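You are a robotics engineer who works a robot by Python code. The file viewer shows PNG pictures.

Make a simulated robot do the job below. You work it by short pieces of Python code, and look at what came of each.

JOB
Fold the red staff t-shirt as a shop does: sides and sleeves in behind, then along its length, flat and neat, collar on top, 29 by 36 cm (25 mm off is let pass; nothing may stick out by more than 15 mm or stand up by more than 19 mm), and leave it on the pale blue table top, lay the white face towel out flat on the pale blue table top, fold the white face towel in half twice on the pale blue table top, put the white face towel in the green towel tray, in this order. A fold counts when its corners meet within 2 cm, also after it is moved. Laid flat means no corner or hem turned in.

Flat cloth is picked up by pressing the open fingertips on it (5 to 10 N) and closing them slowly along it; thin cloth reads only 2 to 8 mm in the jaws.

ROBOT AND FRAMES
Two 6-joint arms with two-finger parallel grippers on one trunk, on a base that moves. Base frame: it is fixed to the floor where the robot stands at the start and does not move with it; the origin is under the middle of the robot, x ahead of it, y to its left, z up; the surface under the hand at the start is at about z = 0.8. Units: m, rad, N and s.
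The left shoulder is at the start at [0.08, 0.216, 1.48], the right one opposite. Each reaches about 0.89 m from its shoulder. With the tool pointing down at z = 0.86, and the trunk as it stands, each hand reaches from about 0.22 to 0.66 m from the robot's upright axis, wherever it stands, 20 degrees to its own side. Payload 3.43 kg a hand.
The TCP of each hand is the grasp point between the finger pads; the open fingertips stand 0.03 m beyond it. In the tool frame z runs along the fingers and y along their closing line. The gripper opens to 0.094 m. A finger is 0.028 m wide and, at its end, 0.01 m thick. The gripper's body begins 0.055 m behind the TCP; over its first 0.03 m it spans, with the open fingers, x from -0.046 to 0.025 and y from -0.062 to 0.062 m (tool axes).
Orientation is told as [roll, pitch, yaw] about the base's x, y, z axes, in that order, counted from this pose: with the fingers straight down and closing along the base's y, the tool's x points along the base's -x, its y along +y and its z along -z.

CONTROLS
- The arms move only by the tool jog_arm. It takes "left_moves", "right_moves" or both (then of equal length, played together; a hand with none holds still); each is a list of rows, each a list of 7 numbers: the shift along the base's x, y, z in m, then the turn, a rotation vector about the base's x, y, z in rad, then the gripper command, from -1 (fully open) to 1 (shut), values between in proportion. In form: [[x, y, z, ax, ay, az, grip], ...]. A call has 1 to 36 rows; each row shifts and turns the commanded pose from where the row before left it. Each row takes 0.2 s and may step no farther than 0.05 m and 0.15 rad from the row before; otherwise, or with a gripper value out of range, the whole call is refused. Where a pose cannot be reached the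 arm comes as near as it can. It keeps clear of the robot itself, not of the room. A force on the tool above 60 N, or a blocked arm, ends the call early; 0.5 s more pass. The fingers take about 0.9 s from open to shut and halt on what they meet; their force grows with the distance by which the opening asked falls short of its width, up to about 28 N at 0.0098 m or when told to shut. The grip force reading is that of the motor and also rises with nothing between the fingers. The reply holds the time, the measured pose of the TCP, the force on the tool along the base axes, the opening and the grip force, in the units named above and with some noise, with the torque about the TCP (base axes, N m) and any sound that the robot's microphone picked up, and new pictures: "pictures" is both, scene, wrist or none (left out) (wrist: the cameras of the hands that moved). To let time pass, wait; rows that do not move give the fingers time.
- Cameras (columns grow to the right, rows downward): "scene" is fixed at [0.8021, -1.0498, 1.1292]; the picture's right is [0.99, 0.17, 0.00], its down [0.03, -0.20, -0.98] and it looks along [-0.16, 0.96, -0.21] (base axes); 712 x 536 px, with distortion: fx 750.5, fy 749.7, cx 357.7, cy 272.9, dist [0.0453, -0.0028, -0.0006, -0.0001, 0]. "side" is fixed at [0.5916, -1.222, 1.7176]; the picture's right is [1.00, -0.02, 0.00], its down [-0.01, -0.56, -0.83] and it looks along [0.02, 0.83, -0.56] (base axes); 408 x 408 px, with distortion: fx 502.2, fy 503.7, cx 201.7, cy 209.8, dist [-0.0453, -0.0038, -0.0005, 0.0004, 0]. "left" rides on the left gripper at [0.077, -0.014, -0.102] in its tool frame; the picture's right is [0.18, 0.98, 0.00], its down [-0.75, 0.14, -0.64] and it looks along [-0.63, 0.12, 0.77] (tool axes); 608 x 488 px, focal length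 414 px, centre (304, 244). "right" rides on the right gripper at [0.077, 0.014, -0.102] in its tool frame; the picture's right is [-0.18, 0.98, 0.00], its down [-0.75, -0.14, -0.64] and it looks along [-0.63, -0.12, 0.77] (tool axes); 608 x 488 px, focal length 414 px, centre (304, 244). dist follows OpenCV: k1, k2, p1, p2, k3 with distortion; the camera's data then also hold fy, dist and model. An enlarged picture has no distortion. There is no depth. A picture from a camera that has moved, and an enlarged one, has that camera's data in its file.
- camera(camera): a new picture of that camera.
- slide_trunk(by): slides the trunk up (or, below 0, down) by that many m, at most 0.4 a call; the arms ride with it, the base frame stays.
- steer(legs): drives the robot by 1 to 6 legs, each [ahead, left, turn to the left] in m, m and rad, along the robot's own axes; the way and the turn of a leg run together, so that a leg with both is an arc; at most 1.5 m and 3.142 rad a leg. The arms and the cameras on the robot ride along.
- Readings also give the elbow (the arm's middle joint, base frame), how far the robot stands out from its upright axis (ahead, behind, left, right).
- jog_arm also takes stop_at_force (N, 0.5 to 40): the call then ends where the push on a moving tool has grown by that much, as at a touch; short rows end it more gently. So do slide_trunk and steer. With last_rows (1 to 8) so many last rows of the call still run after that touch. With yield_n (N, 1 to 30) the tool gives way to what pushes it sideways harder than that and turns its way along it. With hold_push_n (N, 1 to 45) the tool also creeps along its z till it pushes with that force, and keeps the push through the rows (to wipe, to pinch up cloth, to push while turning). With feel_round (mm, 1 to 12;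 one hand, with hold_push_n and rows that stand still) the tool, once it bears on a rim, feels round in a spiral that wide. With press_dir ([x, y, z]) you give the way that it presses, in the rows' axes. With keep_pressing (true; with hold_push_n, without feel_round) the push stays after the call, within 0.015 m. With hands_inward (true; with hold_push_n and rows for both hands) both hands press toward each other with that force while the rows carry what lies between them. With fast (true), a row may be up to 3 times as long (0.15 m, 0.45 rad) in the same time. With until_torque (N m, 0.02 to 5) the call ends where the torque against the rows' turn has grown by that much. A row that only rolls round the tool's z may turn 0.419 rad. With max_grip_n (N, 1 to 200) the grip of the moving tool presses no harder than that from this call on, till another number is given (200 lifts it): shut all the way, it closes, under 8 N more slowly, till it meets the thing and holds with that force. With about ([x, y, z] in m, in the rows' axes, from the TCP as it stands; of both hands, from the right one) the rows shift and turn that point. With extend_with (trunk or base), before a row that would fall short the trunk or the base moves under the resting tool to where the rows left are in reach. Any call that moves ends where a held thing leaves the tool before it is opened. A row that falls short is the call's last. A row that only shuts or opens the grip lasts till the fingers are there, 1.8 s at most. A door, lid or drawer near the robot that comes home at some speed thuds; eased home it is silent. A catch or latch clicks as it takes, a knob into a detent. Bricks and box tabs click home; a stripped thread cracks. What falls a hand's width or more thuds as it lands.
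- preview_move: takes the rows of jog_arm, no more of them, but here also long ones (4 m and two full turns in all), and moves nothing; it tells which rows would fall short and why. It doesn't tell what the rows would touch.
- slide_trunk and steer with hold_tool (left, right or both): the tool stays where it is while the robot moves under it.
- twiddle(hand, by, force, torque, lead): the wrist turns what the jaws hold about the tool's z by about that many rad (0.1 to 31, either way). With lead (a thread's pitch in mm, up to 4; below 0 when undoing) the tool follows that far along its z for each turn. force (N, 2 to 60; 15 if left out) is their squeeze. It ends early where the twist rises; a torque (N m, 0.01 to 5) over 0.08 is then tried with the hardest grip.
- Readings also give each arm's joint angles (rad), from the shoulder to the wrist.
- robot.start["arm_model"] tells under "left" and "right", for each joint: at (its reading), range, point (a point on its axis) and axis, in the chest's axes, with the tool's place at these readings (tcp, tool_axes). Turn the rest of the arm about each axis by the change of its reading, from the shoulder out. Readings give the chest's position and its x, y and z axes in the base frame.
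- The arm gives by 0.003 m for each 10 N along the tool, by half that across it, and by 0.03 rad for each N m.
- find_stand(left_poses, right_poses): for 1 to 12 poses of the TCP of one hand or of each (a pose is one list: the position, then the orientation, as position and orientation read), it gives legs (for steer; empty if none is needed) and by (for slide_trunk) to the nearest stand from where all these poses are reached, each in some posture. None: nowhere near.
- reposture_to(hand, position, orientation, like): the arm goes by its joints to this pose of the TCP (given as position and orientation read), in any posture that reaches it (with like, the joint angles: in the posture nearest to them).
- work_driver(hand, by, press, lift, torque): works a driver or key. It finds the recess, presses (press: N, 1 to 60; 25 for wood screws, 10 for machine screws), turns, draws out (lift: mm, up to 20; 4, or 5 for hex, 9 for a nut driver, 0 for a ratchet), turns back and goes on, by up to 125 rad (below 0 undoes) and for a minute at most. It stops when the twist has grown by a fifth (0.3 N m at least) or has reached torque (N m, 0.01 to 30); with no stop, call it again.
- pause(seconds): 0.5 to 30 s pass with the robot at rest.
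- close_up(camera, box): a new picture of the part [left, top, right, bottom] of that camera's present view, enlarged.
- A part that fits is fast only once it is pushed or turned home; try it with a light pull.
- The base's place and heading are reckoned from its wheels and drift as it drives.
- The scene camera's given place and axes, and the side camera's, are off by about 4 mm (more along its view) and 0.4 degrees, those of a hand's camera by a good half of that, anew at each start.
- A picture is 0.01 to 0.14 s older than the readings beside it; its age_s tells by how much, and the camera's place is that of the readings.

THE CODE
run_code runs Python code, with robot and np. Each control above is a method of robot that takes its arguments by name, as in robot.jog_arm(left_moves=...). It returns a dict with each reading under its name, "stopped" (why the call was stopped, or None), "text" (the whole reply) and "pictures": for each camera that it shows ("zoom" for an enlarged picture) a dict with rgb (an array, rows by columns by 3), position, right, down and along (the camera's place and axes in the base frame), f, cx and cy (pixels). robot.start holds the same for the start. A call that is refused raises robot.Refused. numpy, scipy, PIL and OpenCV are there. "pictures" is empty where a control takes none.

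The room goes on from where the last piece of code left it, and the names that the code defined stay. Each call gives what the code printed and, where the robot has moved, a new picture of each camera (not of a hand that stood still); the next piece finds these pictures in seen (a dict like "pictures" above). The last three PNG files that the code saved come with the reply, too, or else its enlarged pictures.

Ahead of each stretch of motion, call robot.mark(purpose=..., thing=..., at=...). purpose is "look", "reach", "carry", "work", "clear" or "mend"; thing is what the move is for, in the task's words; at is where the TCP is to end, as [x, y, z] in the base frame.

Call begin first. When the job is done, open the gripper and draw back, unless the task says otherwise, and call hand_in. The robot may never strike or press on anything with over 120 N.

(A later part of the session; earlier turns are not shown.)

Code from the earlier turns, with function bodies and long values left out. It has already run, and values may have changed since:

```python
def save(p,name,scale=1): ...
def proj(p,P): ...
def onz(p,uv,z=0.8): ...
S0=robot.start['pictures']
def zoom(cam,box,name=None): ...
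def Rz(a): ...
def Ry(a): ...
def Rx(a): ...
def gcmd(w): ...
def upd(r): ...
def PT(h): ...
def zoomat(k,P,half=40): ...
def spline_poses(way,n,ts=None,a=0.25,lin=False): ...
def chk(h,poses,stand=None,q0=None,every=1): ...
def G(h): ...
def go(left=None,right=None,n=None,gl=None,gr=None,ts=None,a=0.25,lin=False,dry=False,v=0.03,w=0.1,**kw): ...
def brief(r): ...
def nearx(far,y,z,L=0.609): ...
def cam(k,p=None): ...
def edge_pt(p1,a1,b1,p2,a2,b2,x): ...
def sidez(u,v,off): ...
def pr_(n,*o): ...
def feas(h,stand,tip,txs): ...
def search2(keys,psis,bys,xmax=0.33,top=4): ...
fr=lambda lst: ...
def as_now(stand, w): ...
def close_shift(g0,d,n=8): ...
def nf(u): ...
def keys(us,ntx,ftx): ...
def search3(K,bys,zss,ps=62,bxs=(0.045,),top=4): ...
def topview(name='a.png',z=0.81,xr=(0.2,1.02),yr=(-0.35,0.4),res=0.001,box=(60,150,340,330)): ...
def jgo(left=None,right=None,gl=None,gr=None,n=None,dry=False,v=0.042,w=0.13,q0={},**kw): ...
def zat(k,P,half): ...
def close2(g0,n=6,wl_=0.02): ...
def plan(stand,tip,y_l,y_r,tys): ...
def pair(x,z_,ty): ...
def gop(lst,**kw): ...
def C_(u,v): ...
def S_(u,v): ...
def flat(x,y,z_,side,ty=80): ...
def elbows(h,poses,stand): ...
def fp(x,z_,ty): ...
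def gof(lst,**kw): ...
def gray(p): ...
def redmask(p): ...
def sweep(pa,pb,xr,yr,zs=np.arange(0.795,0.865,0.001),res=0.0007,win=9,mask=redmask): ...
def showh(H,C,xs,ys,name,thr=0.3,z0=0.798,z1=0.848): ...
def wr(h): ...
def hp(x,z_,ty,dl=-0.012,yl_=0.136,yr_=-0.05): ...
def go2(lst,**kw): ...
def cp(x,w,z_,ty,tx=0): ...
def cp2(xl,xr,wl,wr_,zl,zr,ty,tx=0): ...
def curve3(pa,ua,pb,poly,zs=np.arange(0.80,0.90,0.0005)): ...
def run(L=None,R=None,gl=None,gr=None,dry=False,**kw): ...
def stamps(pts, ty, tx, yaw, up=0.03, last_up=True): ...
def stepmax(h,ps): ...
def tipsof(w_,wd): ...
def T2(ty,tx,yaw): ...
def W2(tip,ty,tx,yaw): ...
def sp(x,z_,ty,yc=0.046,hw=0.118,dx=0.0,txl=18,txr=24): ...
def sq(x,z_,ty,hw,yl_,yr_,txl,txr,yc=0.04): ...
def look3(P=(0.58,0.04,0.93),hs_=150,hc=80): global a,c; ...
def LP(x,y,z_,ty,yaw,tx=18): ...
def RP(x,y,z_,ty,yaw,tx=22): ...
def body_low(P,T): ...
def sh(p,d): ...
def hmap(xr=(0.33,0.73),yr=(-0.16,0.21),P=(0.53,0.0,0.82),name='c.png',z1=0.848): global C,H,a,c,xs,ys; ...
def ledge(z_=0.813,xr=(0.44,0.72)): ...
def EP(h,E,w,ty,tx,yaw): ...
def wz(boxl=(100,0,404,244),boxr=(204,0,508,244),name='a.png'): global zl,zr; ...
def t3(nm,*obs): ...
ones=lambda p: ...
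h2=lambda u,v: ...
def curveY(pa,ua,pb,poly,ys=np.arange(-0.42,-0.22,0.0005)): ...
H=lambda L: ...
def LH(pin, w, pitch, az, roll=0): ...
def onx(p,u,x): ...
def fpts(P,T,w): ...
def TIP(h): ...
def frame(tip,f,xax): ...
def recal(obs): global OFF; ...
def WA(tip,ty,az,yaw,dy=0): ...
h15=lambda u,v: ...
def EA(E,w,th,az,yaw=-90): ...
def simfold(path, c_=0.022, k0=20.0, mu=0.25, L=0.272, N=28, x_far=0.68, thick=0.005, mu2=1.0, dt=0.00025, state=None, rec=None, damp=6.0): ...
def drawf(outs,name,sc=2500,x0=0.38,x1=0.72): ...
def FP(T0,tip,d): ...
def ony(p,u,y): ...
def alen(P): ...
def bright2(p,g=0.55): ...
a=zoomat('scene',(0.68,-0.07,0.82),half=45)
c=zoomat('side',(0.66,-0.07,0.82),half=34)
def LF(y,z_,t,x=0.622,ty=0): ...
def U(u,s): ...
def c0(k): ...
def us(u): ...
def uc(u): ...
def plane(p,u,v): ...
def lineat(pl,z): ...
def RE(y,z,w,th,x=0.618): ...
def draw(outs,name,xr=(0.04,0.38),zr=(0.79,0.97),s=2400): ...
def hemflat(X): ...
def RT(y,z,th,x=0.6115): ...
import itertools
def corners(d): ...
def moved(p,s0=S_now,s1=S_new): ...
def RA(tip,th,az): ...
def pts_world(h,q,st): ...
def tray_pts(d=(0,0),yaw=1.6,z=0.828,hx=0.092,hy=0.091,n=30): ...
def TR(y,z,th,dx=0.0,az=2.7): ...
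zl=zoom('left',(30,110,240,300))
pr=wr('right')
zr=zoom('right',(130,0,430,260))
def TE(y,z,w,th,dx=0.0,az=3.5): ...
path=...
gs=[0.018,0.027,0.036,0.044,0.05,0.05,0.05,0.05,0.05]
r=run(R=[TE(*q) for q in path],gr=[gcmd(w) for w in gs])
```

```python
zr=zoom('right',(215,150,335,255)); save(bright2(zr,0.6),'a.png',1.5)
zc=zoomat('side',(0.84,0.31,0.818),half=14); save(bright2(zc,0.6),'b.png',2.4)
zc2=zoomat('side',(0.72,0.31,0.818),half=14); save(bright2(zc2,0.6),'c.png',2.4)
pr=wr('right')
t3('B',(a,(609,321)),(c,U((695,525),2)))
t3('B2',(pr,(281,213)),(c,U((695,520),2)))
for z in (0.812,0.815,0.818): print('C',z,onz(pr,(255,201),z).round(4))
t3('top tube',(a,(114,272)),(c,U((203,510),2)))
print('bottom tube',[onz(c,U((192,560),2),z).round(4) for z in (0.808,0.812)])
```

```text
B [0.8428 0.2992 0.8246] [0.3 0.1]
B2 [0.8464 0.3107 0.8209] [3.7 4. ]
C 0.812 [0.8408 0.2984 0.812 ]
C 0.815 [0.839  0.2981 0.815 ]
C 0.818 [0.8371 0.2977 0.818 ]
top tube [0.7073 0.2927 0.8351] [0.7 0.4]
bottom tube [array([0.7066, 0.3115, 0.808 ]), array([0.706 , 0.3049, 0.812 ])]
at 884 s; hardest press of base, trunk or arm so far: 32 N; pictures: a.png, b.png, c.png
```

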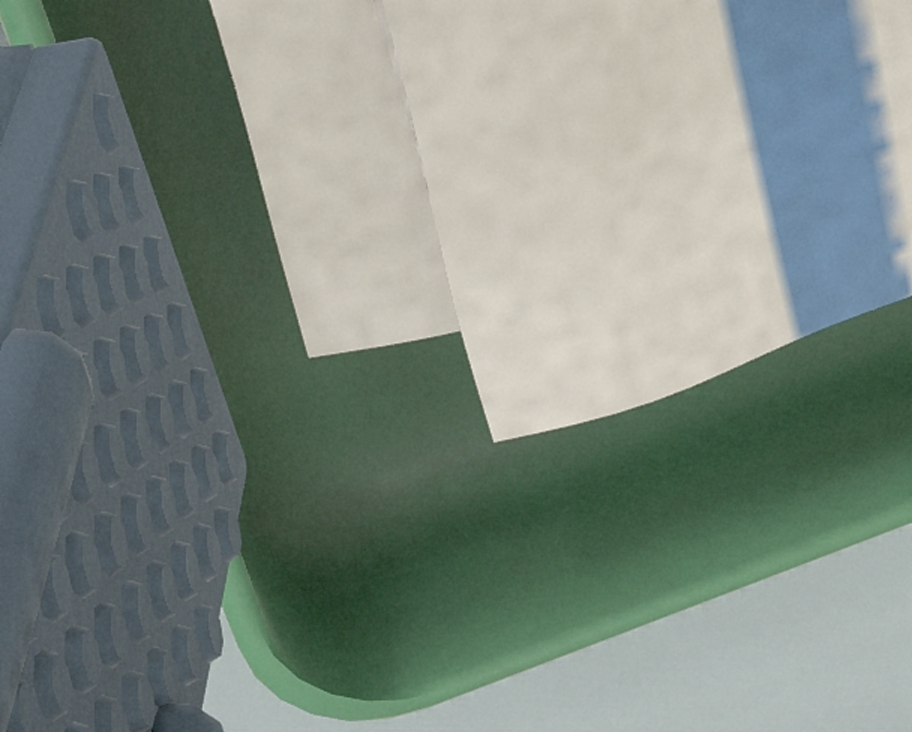

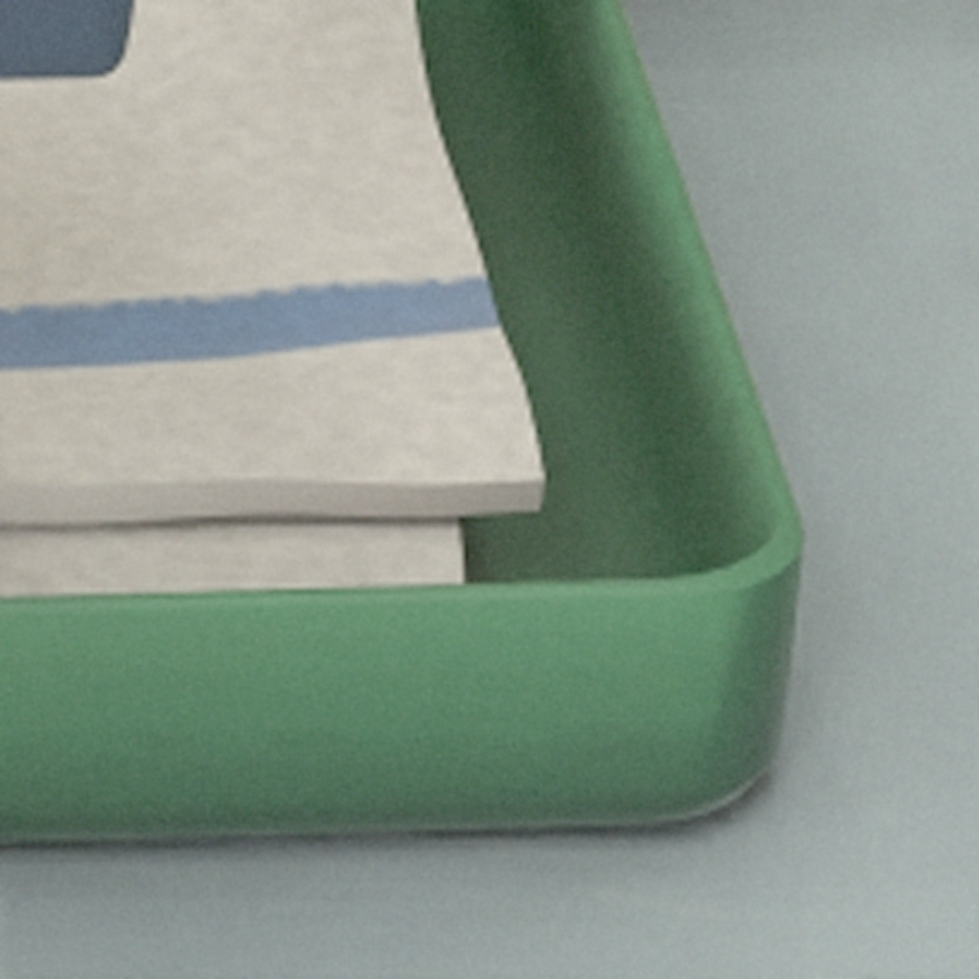

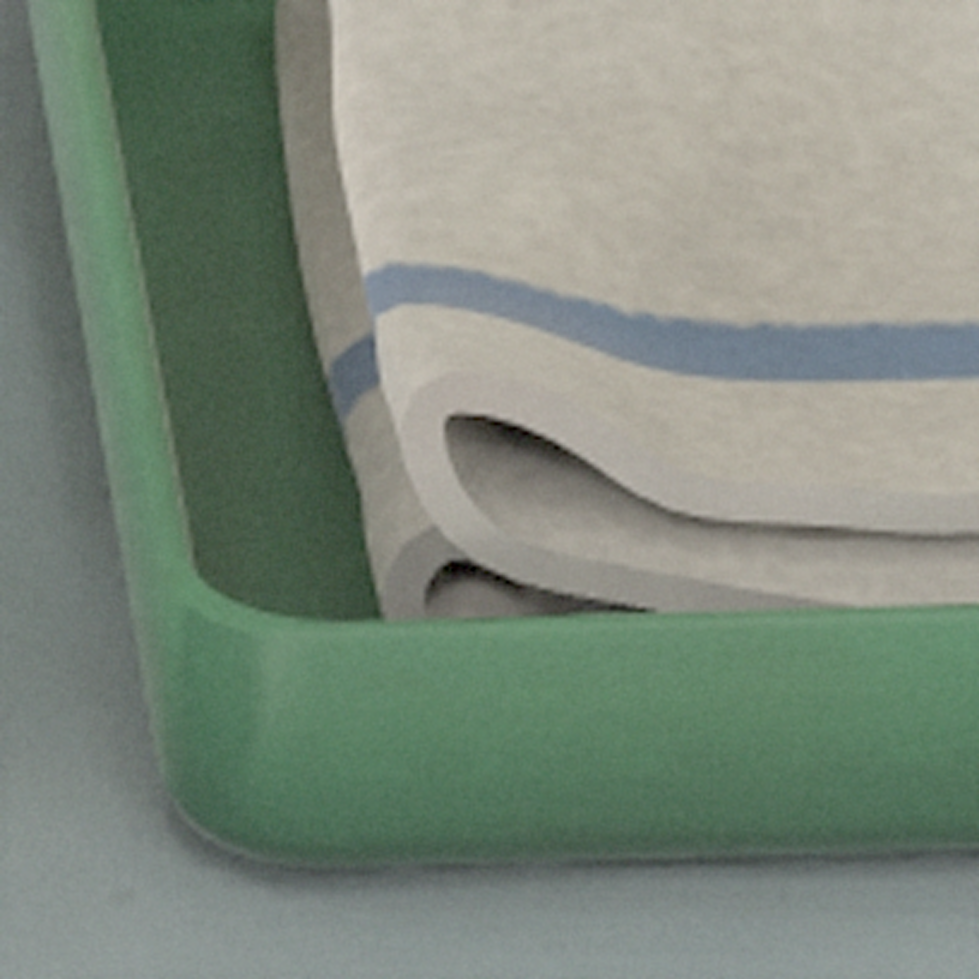

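```python
nt=t3('nose top open side',(a,(590,193)),(c,U((637,272),2)))
Bt=t3('B top',(a,(609,317)),(c,U((695,520),2)))
print('B to nose top',(nt-Bt).round(4),' on the table:',(np.array([0.6761,-0.1986,0.8293])-np.array([0.6766,-0.3236,0.8245])).round(4))
for z in (0.824,0.826,0.828): print('B wrist',z,onz(zr,U((493,442),1.5),z).round(4))
for z in (0.816,0.818,0.820): print('C wrist',z,onz(zr,U((309,357),1.5),z).round(4))
print('nose wrist',[onz(pr,u,0.821)[:2].round(4).tolist() for u in [(479,3),(473,90),(469,150)]])
print('B hem wrist',[onz(pr,u,0.826)[:2].round(4).tolist() for u in [(225,3),(250,100),(281,213)]])
print('C hem wrist',[onz(pr,u,0.818)[:2].round(4).tolist() for u in [(209,3),(226,100),(255,201)]])
za=zoomat('scene',(0.712,0.34,0.825),half=16); save(bright2(za,0.6),'a.png',1.4)
zl=zoom('left',(50,120,230,240)); save(bright2(zl,0.6),'b.png',1.6)
zr2=zoom('right',(150,0,530,260)); save(bright2(zr2,0.7),'c.png',1.6)
```

```text
nose top open side [0.8415 0.4227 0.8357] [0.9 0.6]
B top [0.8429 0.3004 0.8255] [0.2 0. ]
B to nose top [-0.0014  0.1224  0.0102]  on the table: [-0.0005  0.125   0.0048]
B wrist 0.824 [0.8471 0.3103 0.824 ]
B wrist 0.826 [0.8458 0.3099 0.826 ]
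B wrist 0.828 [0.8444 0.3096 0.828 ]
C wrist 0.816 [0.8382 0.2972 0.816 ]
C wrist 0.818 [0.837 0.297 0.818]
C wrist 0.82 [0.8358 0.2967 0.82  ]
nose wrist [[0.7557, 0.4419], [0.8037, 0.4451], [0.845, 0.4479]]
B hem wrist [[0.7317, 0.304], [0.775, 0.306], [0.8457, 0.3104]]
C hem wrist [[0.7314, 0.2983], [0.7747, 0.2952], [0.8371, 0.2977]]
at 884 s; hardest press of base, trunk or arm so far: 32 N; pictures: a.png, b.png, c.png
```

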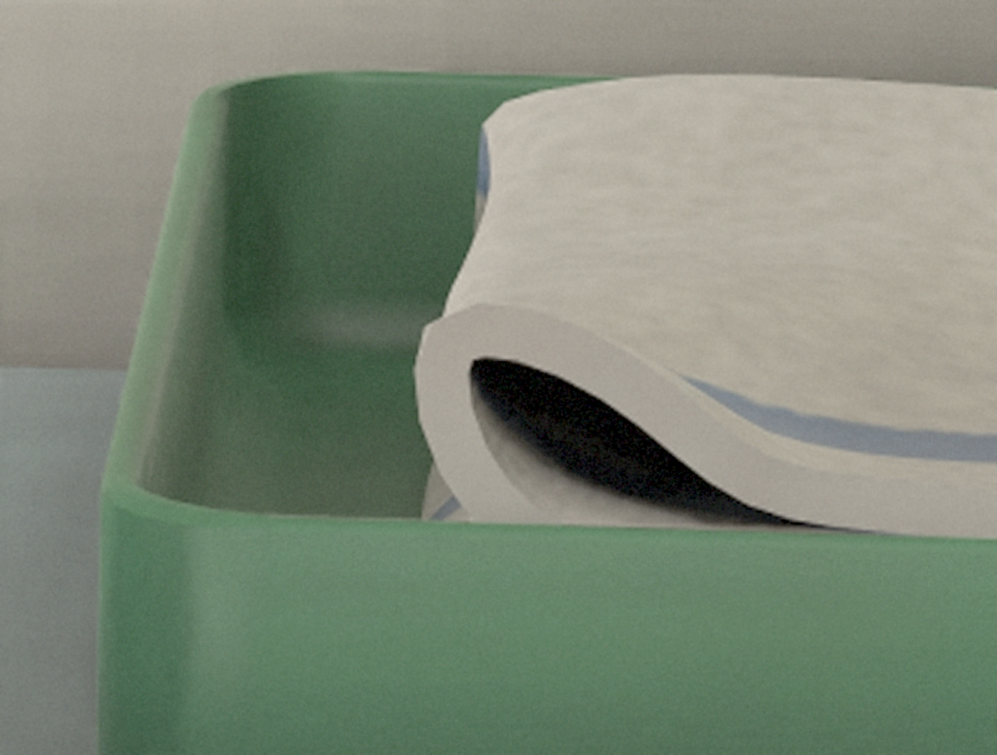

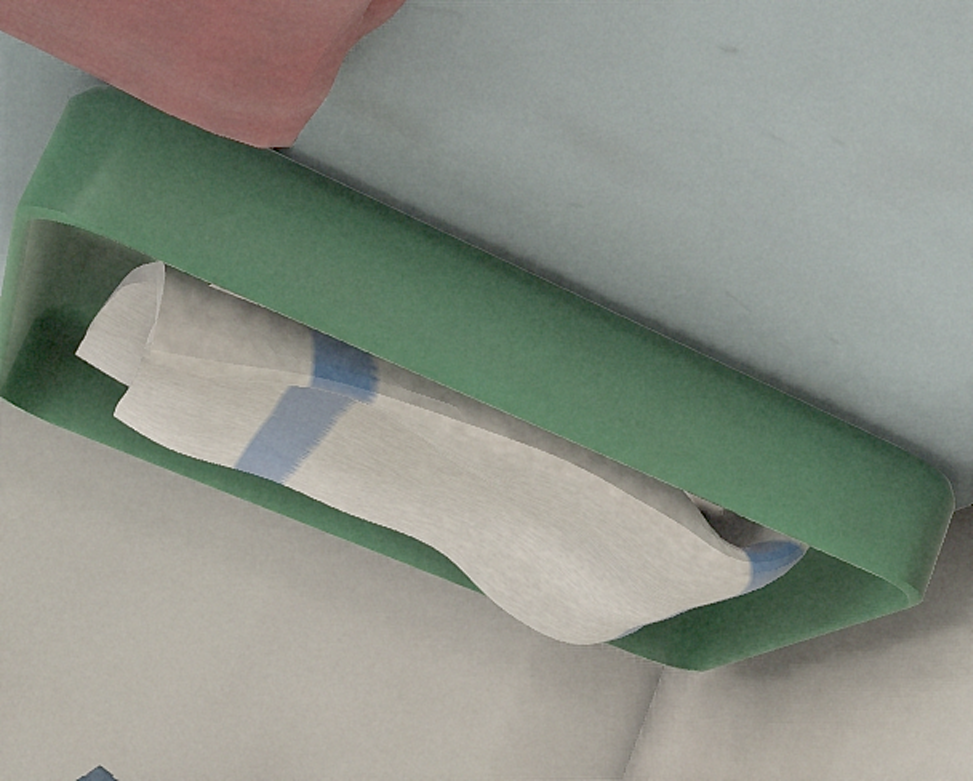

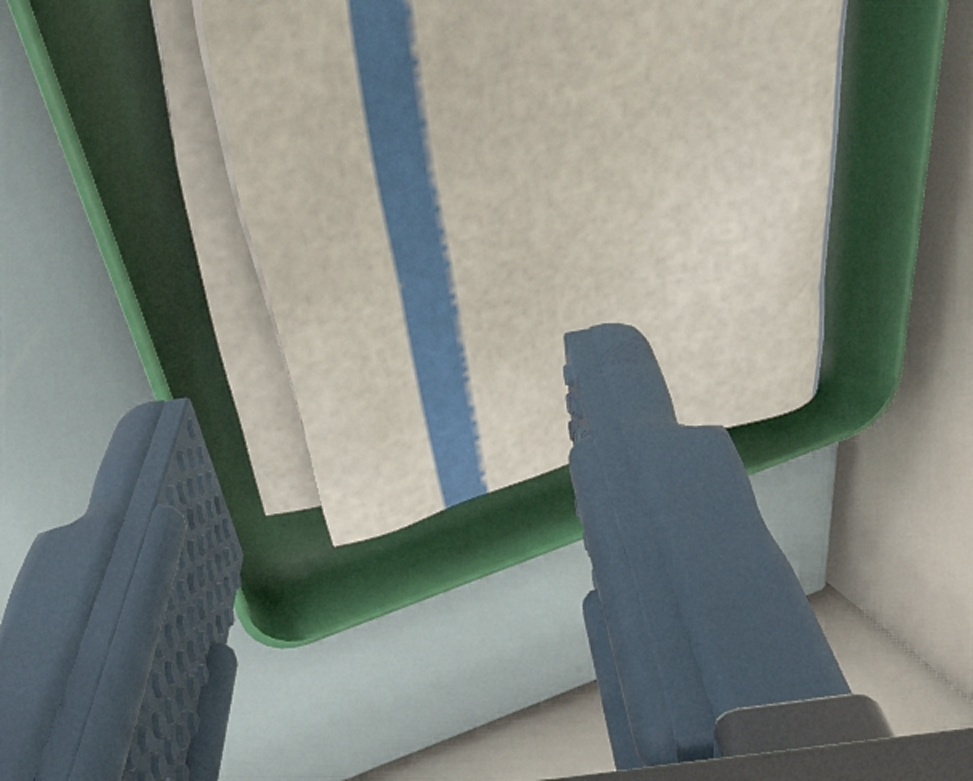

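```python
for nm,u,x in [('top tube end low',(162,262),0.712),('top tube end',(157,305),0.707),('top tube end high',(148,350),0.712),('bottom tube end',(211,286),0.712),('C',(77,353),0.837),('B',(113,416),0.846),('nose near',(805,550),0.707)]:
    print(nm,onx(zl,U(u,1.6),x).round(4))
print('room corner',onz(zr2,U((826,587),1.6),0.80).round(4),'back edge',onz(zr2,U((400,755),1.6),0.80).round(4))
print('tray x1 rim',[onz(zr2,U(u,1.6),0.828)[:2].round(4).tolist() for u in [(330,637),(570,545),(830,445)]])
def LK(tip,th,yaw,ty=0):
    T=Ry(-np.radians(ty))@Rx(np.radians(th))@Rz(np.radians(yaw))@T2(0,0,0); return (np.array(tip,float)-0.03*T[:,2],T)
def camof(p): return p[0]+p[1]@np.array([0.077,0.014,-0.102])
def fakecam(p):
    T=p[1]; return dict(position=camof(p),right=T@np.array([-0.18,0.98,0]),down=T@np.array([-0.75,-0.14,-0.64]),along=T@np.array([-0.63,-0.12,0.77]),f=414,cx=304,cy=244)
Ac=np.array([0.842,0.314,0.807])
for tip,th,yaw in [((0.825,0.32,0.865),20,165),((0.825,0.31,0.87),15,150),((0.83,0.30,0.875),15,140),((0.82,0.30,0.86),10,150)]:
    p_=LK(tip,th,yaw); d=camof(p_)-Ac
    print(tip,th,yaw,'cam',camof(p_).round(3),'ang',np.degrees(np.arctan2(d[:2],d[2])).round(1),'px',proj(fakecam(p_),Ac).round(0))
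    chk('right',spline_poses([PT('right'),p_],14))
```

```text
top tube end low [0.712  0.2961 0.8245]
top tube end [0.707  0.2981 0.8341]
top tube end high [0.712  0.3002 0.8418]
bottom tube end [0.712  0.3055 0.8249]
C [0.837  0.2948 0.8202]
B [0.846  0.3076 0.8292]
nose near [0.707  0.4345 0.8248]
room corner [0.9386 0.4801 0.8   ] back edge [0.9469 0.3228 0.8   ]
tray x1 rim [[0.8701, 0.3041], [0.8656, 0.3708], [0.8603, 0.4489]]
(0.825, 0.32, 0.865) 20 165 cam [0.896 0.243 0.978] ang [ 17.5 -22.5] px [341.  59.]
right err 0.0001 J1 0.23..0.24 elbow 0.84..1.19 roll 0.30..0.32 wrist -1.82..-1.58 J7 -2.33..0.51
(0.825, 0.31, 0.87) 15 150 cam [0.885 0.227 0.984] ang [ 13.5 -26.1] px [301.  65.]
right err 0.0000 J1 0.23..0.23 elbow 0.82..1.19 roll 0.22..0.32 wrist -1.83..-1.63 J7 -2.05..0.52
(0.83, 0.3, 0.875) 15 140 cam [0.88  0.208 0.987] ang [ 11.9 -30.6] px [290.  83.]
right err 0.0000 J1 0.23..0.24 elbow 0.83..1.19 roll 0.23..0.32 wrist -1.83..-1.65 J7 -1.89..0.52
(0.82, 0.3, 0.86) 10 150 cam [0.88  0.227 0.981] ang [ 12.2 -26.5] px [265.  87.]
right err 0.0001 J1 0.21..0.23 elbow 0.79..1.19 roll 0.15..0.32 wrist -1.83..-1.66 J7 -2.04..0.52
at 884 s; hardest press of base, trunk or arm so far: 32 N; pictures: none, as the robot has not moved
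```

```python
p_=LK((0.825,0.308,0.872),15,155)
robot.mark(purpose='look',thing='corners of the white face towel in the tray',at=p_[0].round(3).tolist())
r=go(right=[p_],n=12,a=0.3,fast=True); brief(r)
pr=wr('right'); u=proj(pr,Ac); print(u)
zr=zoom('right',(u[0]-75,max(0,u[1]-60),u[0]+75,max(0,u[1]-60)+130)); save(bright2(zr,0.65),'a.png',1.7)
```

```text
t 886.6 stopped None chest [0.0723, 0.0257, 1.2507]
  left tip [0.3441 0.344  0.8868] ori [-0.201, -0.637, 0.639] F [-0.8, 1.0, 0.6] w 0.0 gf 21.4
  right tip [0.825  0.3084 0.8694] ori [-0.236, -0.113, 2.719] F [-0.2, 1.6, -2.5] w 0.05 gf 0.1
[302.48451085  63.39781422]
at 887 s; hardest press of base, trunk or arm so far: 32 N; pictures: scene, right, side, a.png
```

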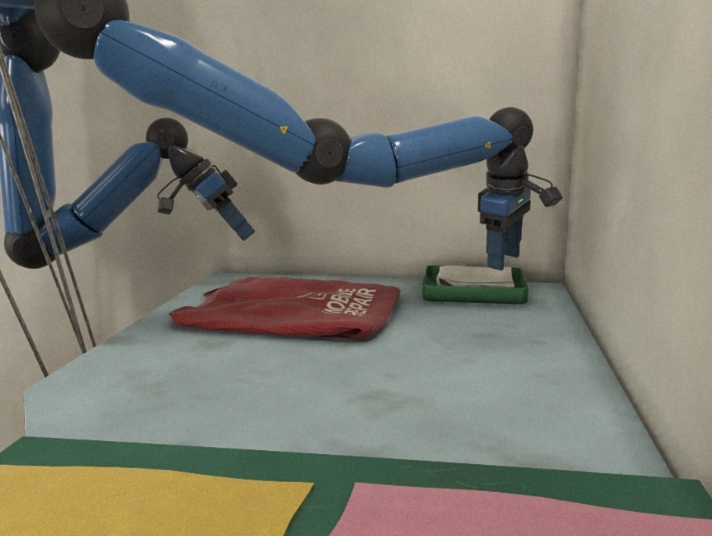

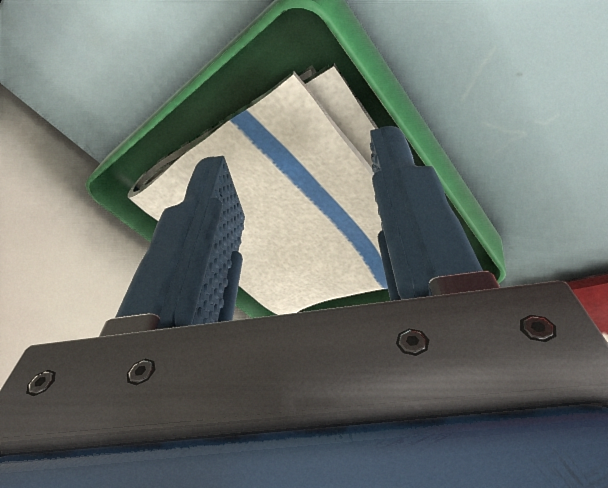

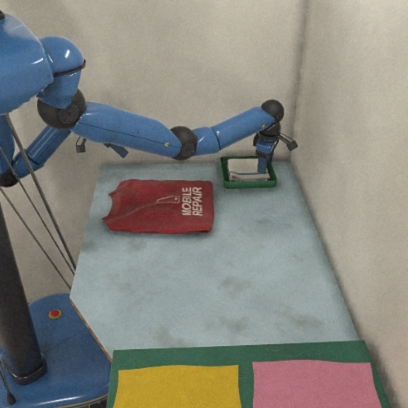

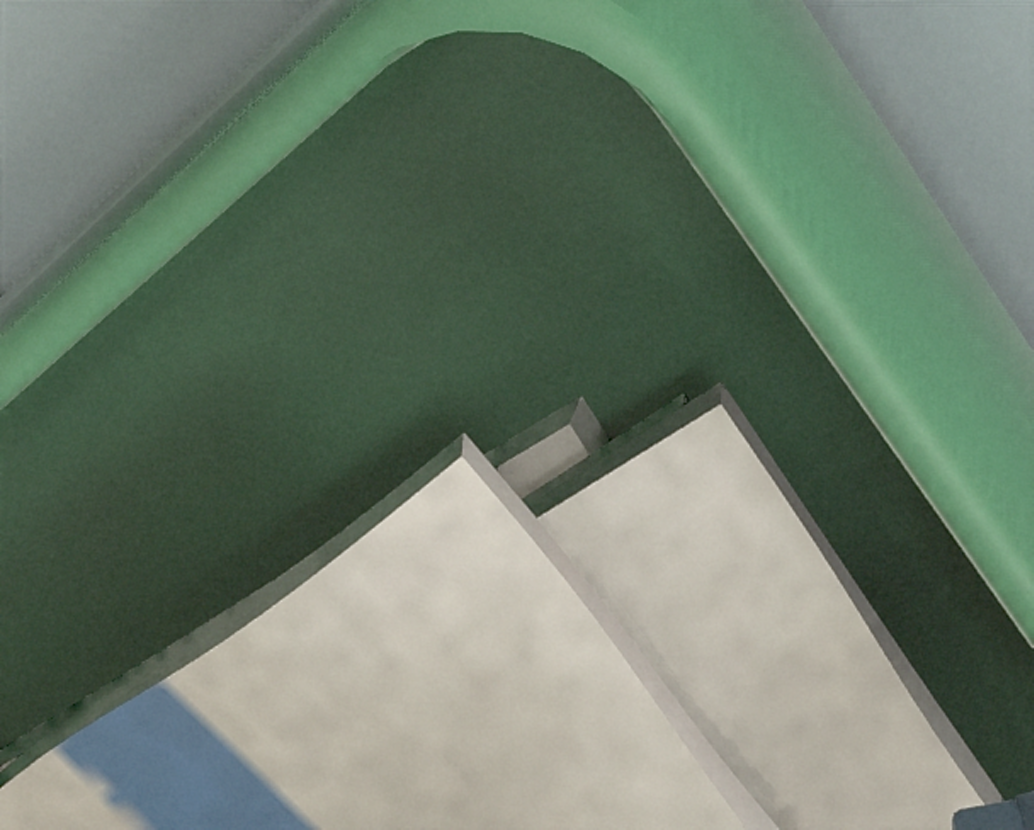

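```python
Bt=t3('B top',(zr,U((462,456),1.7)),(zr2,U((333,546),1.6)))
Ct=t3('C top',(zr,U((722,404),1.7)),(zr2,U((264,515),1.6)))
zfl=Bt[2]-0.0205
for dz in (-0.0015,0,0.0015):
    K=dict(B=onz(zr,U((464,445),1.7),Bt[2]-0.0023),C=onz(zr,U((722,394),1.7),Ct[2]-0.0023),Q=onz(zr,U((684,404),1.7),Ct[2]-0.007+dz),A=onz(zr,U((576,411),1.7),Ct[2]-0.0116+dz))
    print({k:v.round(4).tolist() for k,v in K.items()})
    print([(i+j,round(float(np.hypot(*(K[i]-K[j])[:2]))*1000,1),round(float(np.linalg.norm(K[i]-K[j]))*1000,1)) for i,j in itertools.combinations(K,2)])
z3=zoom('right',(100,40,360,240)); save(bright2(z3,0.6),'a.png',1.7)
```

```text
B top [0.8454 0.3102 0.8268] [5.8 1.7]
C top [0.8369 0.2971 0.8183] [6.4 1.9]
{'B': [0.8454, 0.3115, 0.8245], 'C': [0.8369, 0.2984, 0.816], 'Q': [0.8358, 0.3035, 0.8098], 'A': [0.838, 0.3124, 0.8052]}
[('BC', 15.6, 17.8), ('BQ', 12.5, 19.3), ('BA', 7.5, 20.7), ('CQ', 5.2, 8.1), ('CA', 14.1, 17.7), ('QA', 9.2, 10.3)]
{'B': [0.8454, 0.3115, 0.8245], 'C': [0.8369, 0.2984, 0.816], 'Q': [0.8362, 0.3029, 0.8113], 'A': [0.8384, 0.3117, 0.8067]}
[('BC', 15.6, 17.8), ('BQ', 12.6, 18.2), ('BA', 7.0, 19.1), ('CQ', 4.5, 6.5), ('CA', 13.4, 16.3), ('QA', 9.1, 10.2)]
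{'B': [0.8454, 0.3115, 0.8245], 'C': [0.8369, 0.2984, 0.816], 'Q': [0.8367, 0.3023, 0.8128], 'A': [0.8388, 0.3111, 0.8082]}
[('BC', 15.6, 17.8), ('BQ', 12.7, 17.3), ('BA', 6.6, 17.6), ('CQ', 3.9, 5.0), ('CA', 12.8, 15.0), ('QA', 9.1, 10.2)]
at 887 s; hardest press of base, trunk or arm so far: 32 N; pictures: a.png
```

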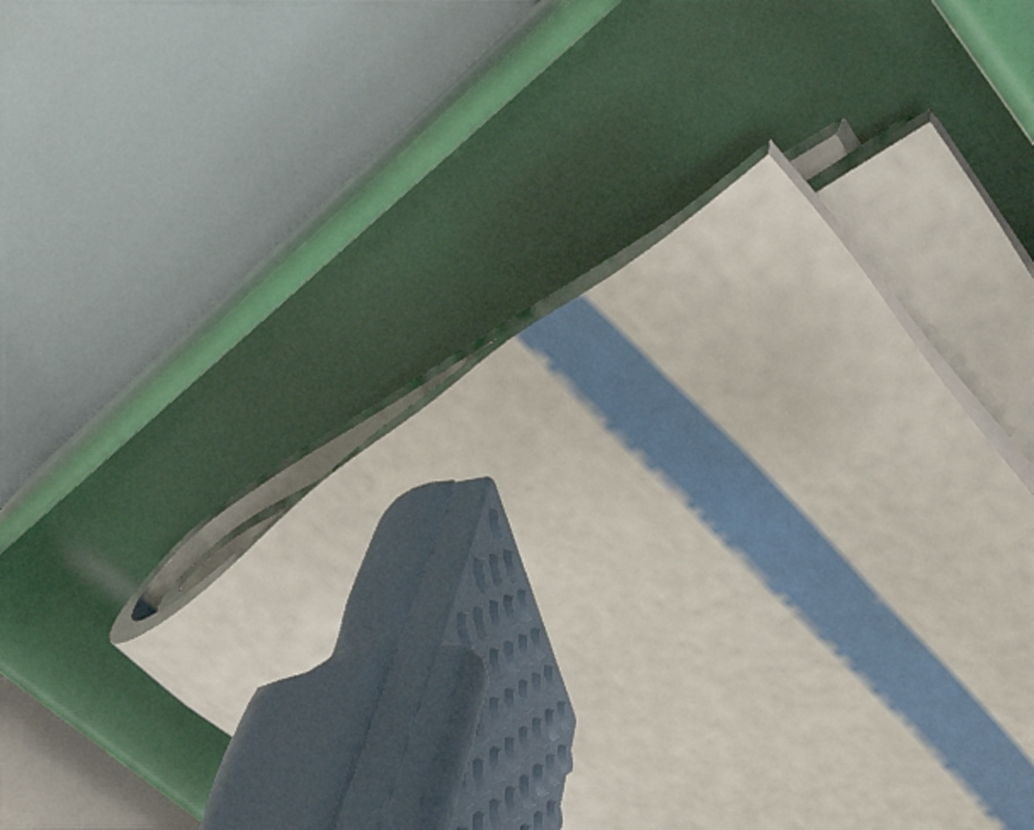

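```python
Pl,Tl=PT('left')
Rend=LK((0.70,0.21,0.965),15,155,ty=10); Rmid=LK((0.81,0.29,0.915),15,155,ty=2)
Lend=(Pl+np.array([-0.005,-0.02,0.05]),Ry(np.radians(-6))@Tl)
kw=dict(right=[Rmid,Rend],left=[(Pl+np.array([0,-0.005,0.025]),Ry(np.radians(-3))@Tl),Lend],ts=[0,0.33,1],gl=([0,0.2,0.9,1],[1,1,-1,-1]),gr=([0,0.2,0.9,1],[gcmd(0.05),gcmd(0.05),-1,-1]),n=11,a=0.35)
go(dry=True,**kw)
robot.mark(purpose='clear',thing='white face towel in the green towel tray',at=Rend[0].round(3).tolist())
r=go(**kw); brief(r)
look3((0.62,0.25,0.82),95,62)
p=topview('c.png',z=0.815,xr=(0.24,0.92),yr=(-0.08,0.48),res=0.0007,box=(80,130,300,260))
```

```text
left err 0.0193 J1 -0.55..-0.49 elbow 2.50..2.57 roll -0.05..-0.02 wrist -1.70..-1.67 J7 0.29..0.35
right err 0.0448 J1 0.23..0.24 elbow 0.85..1.92 roll 0.17..0.23 wrist -2.01..-1.66 J7 -2.14..-2.09
n 11 left hand would fall short: row 5, 6, 7, 8, 9 (row 5: joint 3 at its end (1 is at the shoulder); short by 0.003 m and 0.0 rad; the last pose is in reach with the trunk moved by 0.05 m; with extend_with the robot looks for a place from which the rows are in reach)
right hand would fall short: row 7, 8, 9, 10, 11 (row 7: joint 5 at its end (1 is at the shoulder); short by 0.004 m and 0.0 rad; the last pose is in reach with the trunk moved by 0.1 m; with extend_with the robot looks for a place from which the rows are in reach)
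n 11 left hand would fall short: row 5, 6, 7, 8, 9 (row 5: joint 3 at its end (1 is at the shoulder); short by 0.003 m and 0.0 rad; the last pose is in reach with the trunk moved by 0.05 m; with extend_with the robot looks for a place from which the rows are in reach)
right hand would fall short: row 7, 8, 9, 10, 11 (row 7: joint 5 at its end (1 is at the shoulder); short by 0.004 m and 0.0 rad; the last pose is in reach with the trunk moved by 0.1 m; with extend_with the robot looks for a place from which the rows are in reach)
not moved
at 887 s; hardest press of base, trunk or arm so far: 32 N; pictures: scene, side, a.png, b.png, c.png
```

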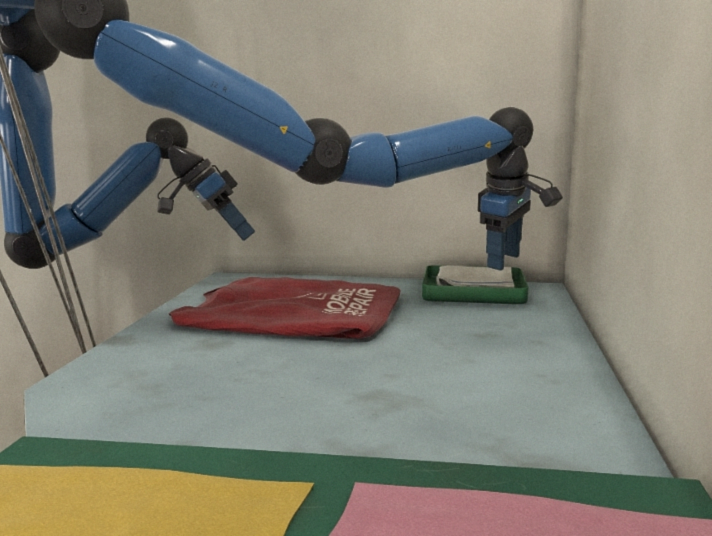

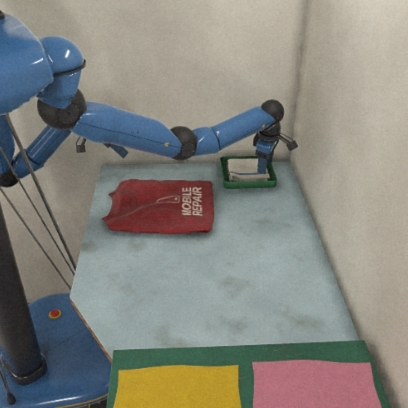

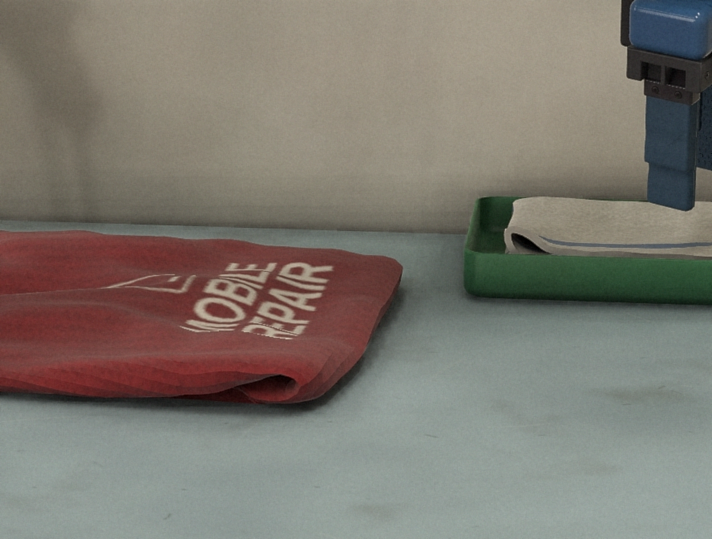

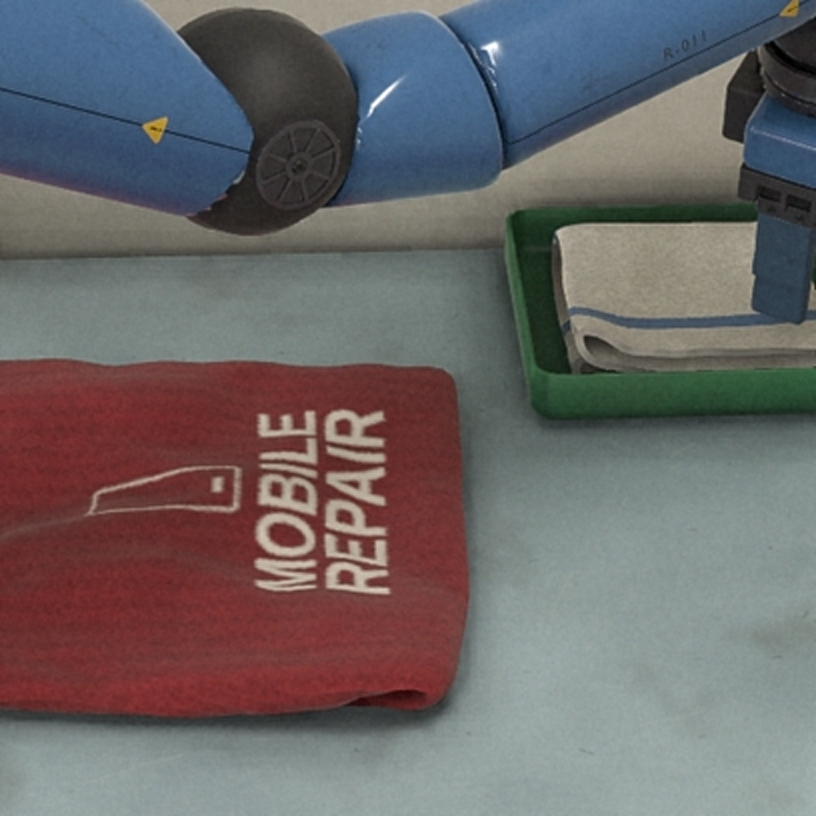

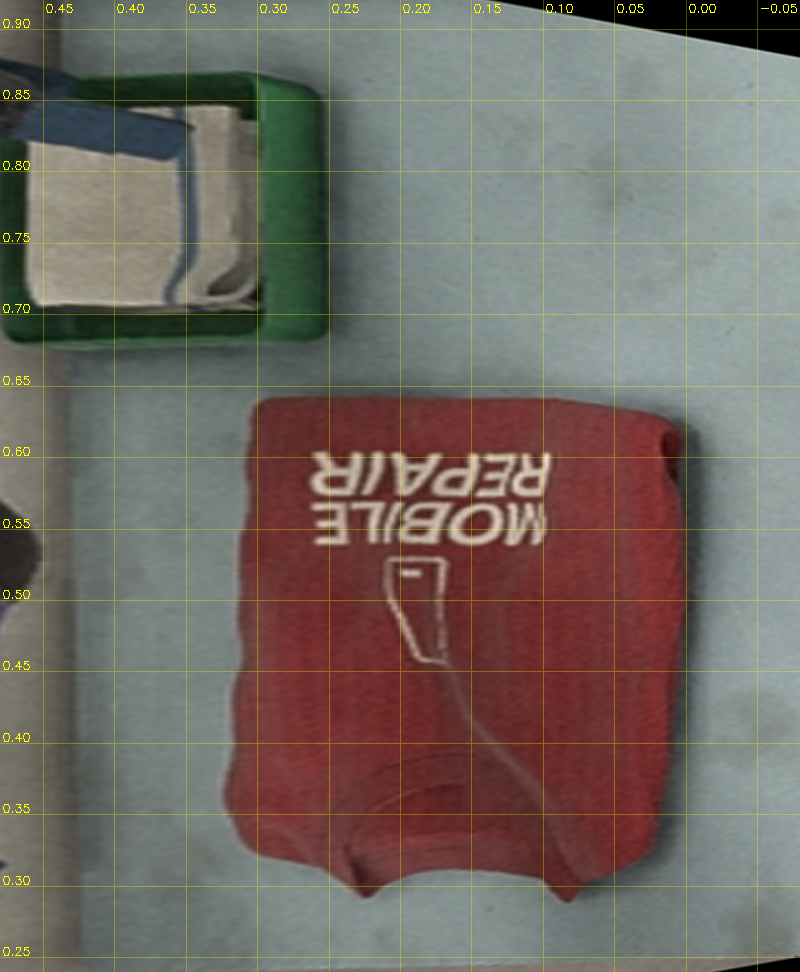

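```python
Rend=LK((0.735,0.205,1.01),15,155,ty=12)
robot.mark(purpose='clear',thing='white face towel in the green towel tray',at=Rend[0].round(3).tolist())
r=upd(robot.slide_trunk(by=0.14)); brief(r)
Pl,Tl=PT('left')
kw=dict(right=[Rend],left=[(Pl,Tl)],gl=([0,0.8,1],[1,-1,-1]),gr=([0,0.8,1],[gcmd(0.05),-1,-1]),n=8,a=0.35)
r=go(**kw); brief(r)
if r: print(r['hardest press of base, trunk or arm so far'],r['stops so far'])
look3((0.60,0.25,0.82),125,85)
```

```text
t 888.9 stopped None chest [0.0724, 0.0256, 1.39]
  left tip [0.3439 0.3444 1.0261] ori [-0.201, -0.637, 0.639] F [-0.9, 0.4, -1.1] w 0.0 gf 22.1
  right tip [0.8255 0.3081 1.0094] ori [-0.236, -0.113, 2.716] F [0.9, 2.6, -3.0] w 0.05 gf 0.2
t 891.6 stopped None chest [0.0723, 0.0255, 1.39]
  left tip [0.3451 0.3445 1.026 ] ori [-0.202, -0.635, 0.639] F [0.3, 1.0, -0.4] w 0.0937 gf 0.0
  right tip [0.735  0.2055 1.009 ] ori [-0.323, 0.082, 2.723] F [0.8, 1.3, -2.2] w 0.094 gf 0.0
32 N 1
at 892 s; hardest press of base, trunk or arm so far: 32 N; pictures: scene, right, left, side, a.png, b.png
```

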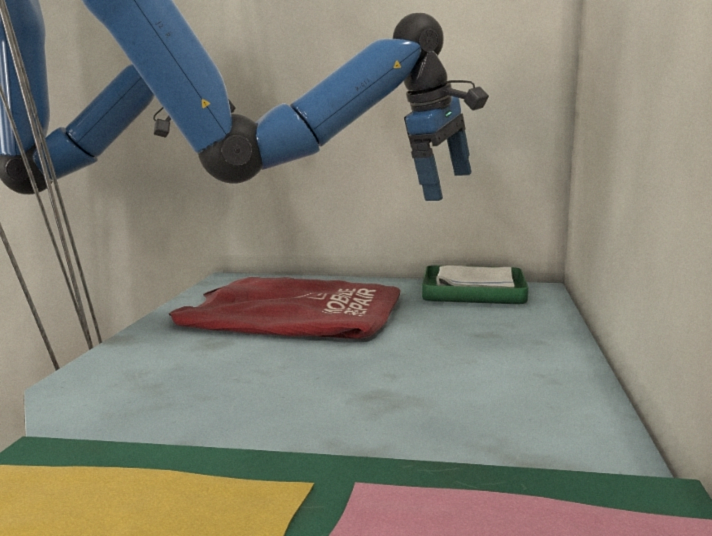

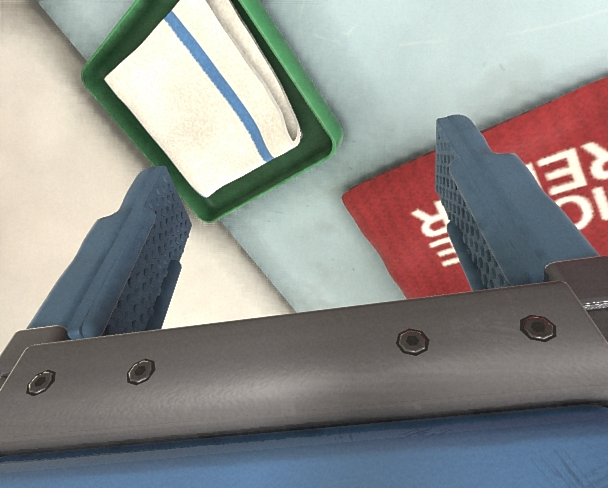

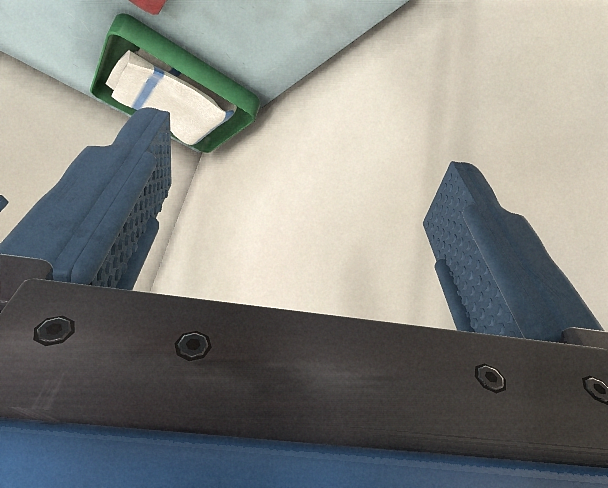

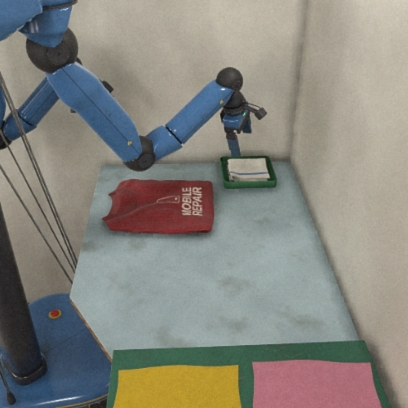

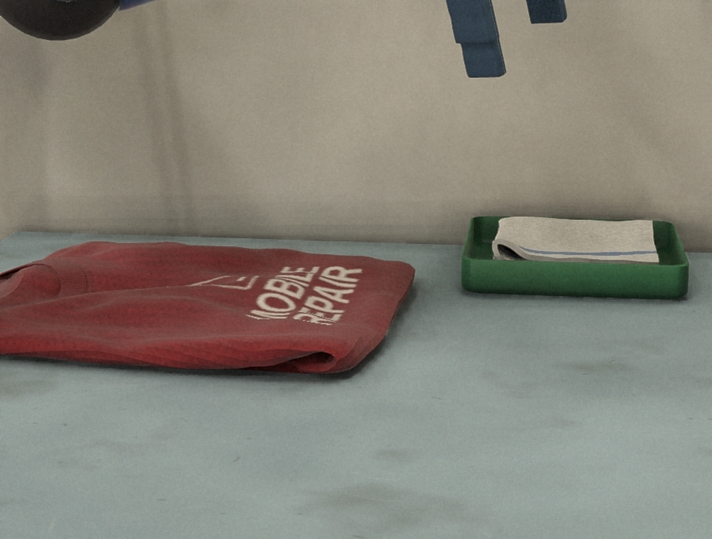

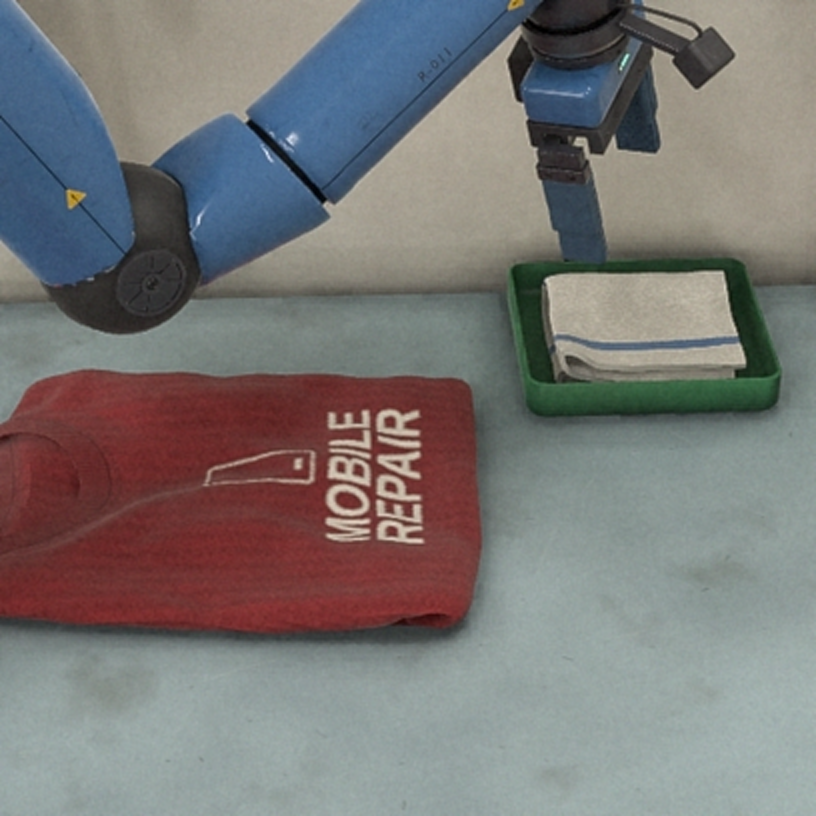

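```python
a=zoomat('scene',(0.47,0.15,0.82),half=100); save(bright2(a,0.7),'a.png',1.5)
c=zoomat('side',(0.47,0.16,0.815),half=62); save(bright2(c,0.7),'b.png',2.4)
n_=robot.camera(camera='side')['pictures']['side']['rgb']
save(np.hstack([S0['side']['rgb'],n_]),'c.png',1.6)
```

```text
at 892 s; hardest press of base, trunk or arm so far: 32 N; pictures: a.png, b.png, c.png
```

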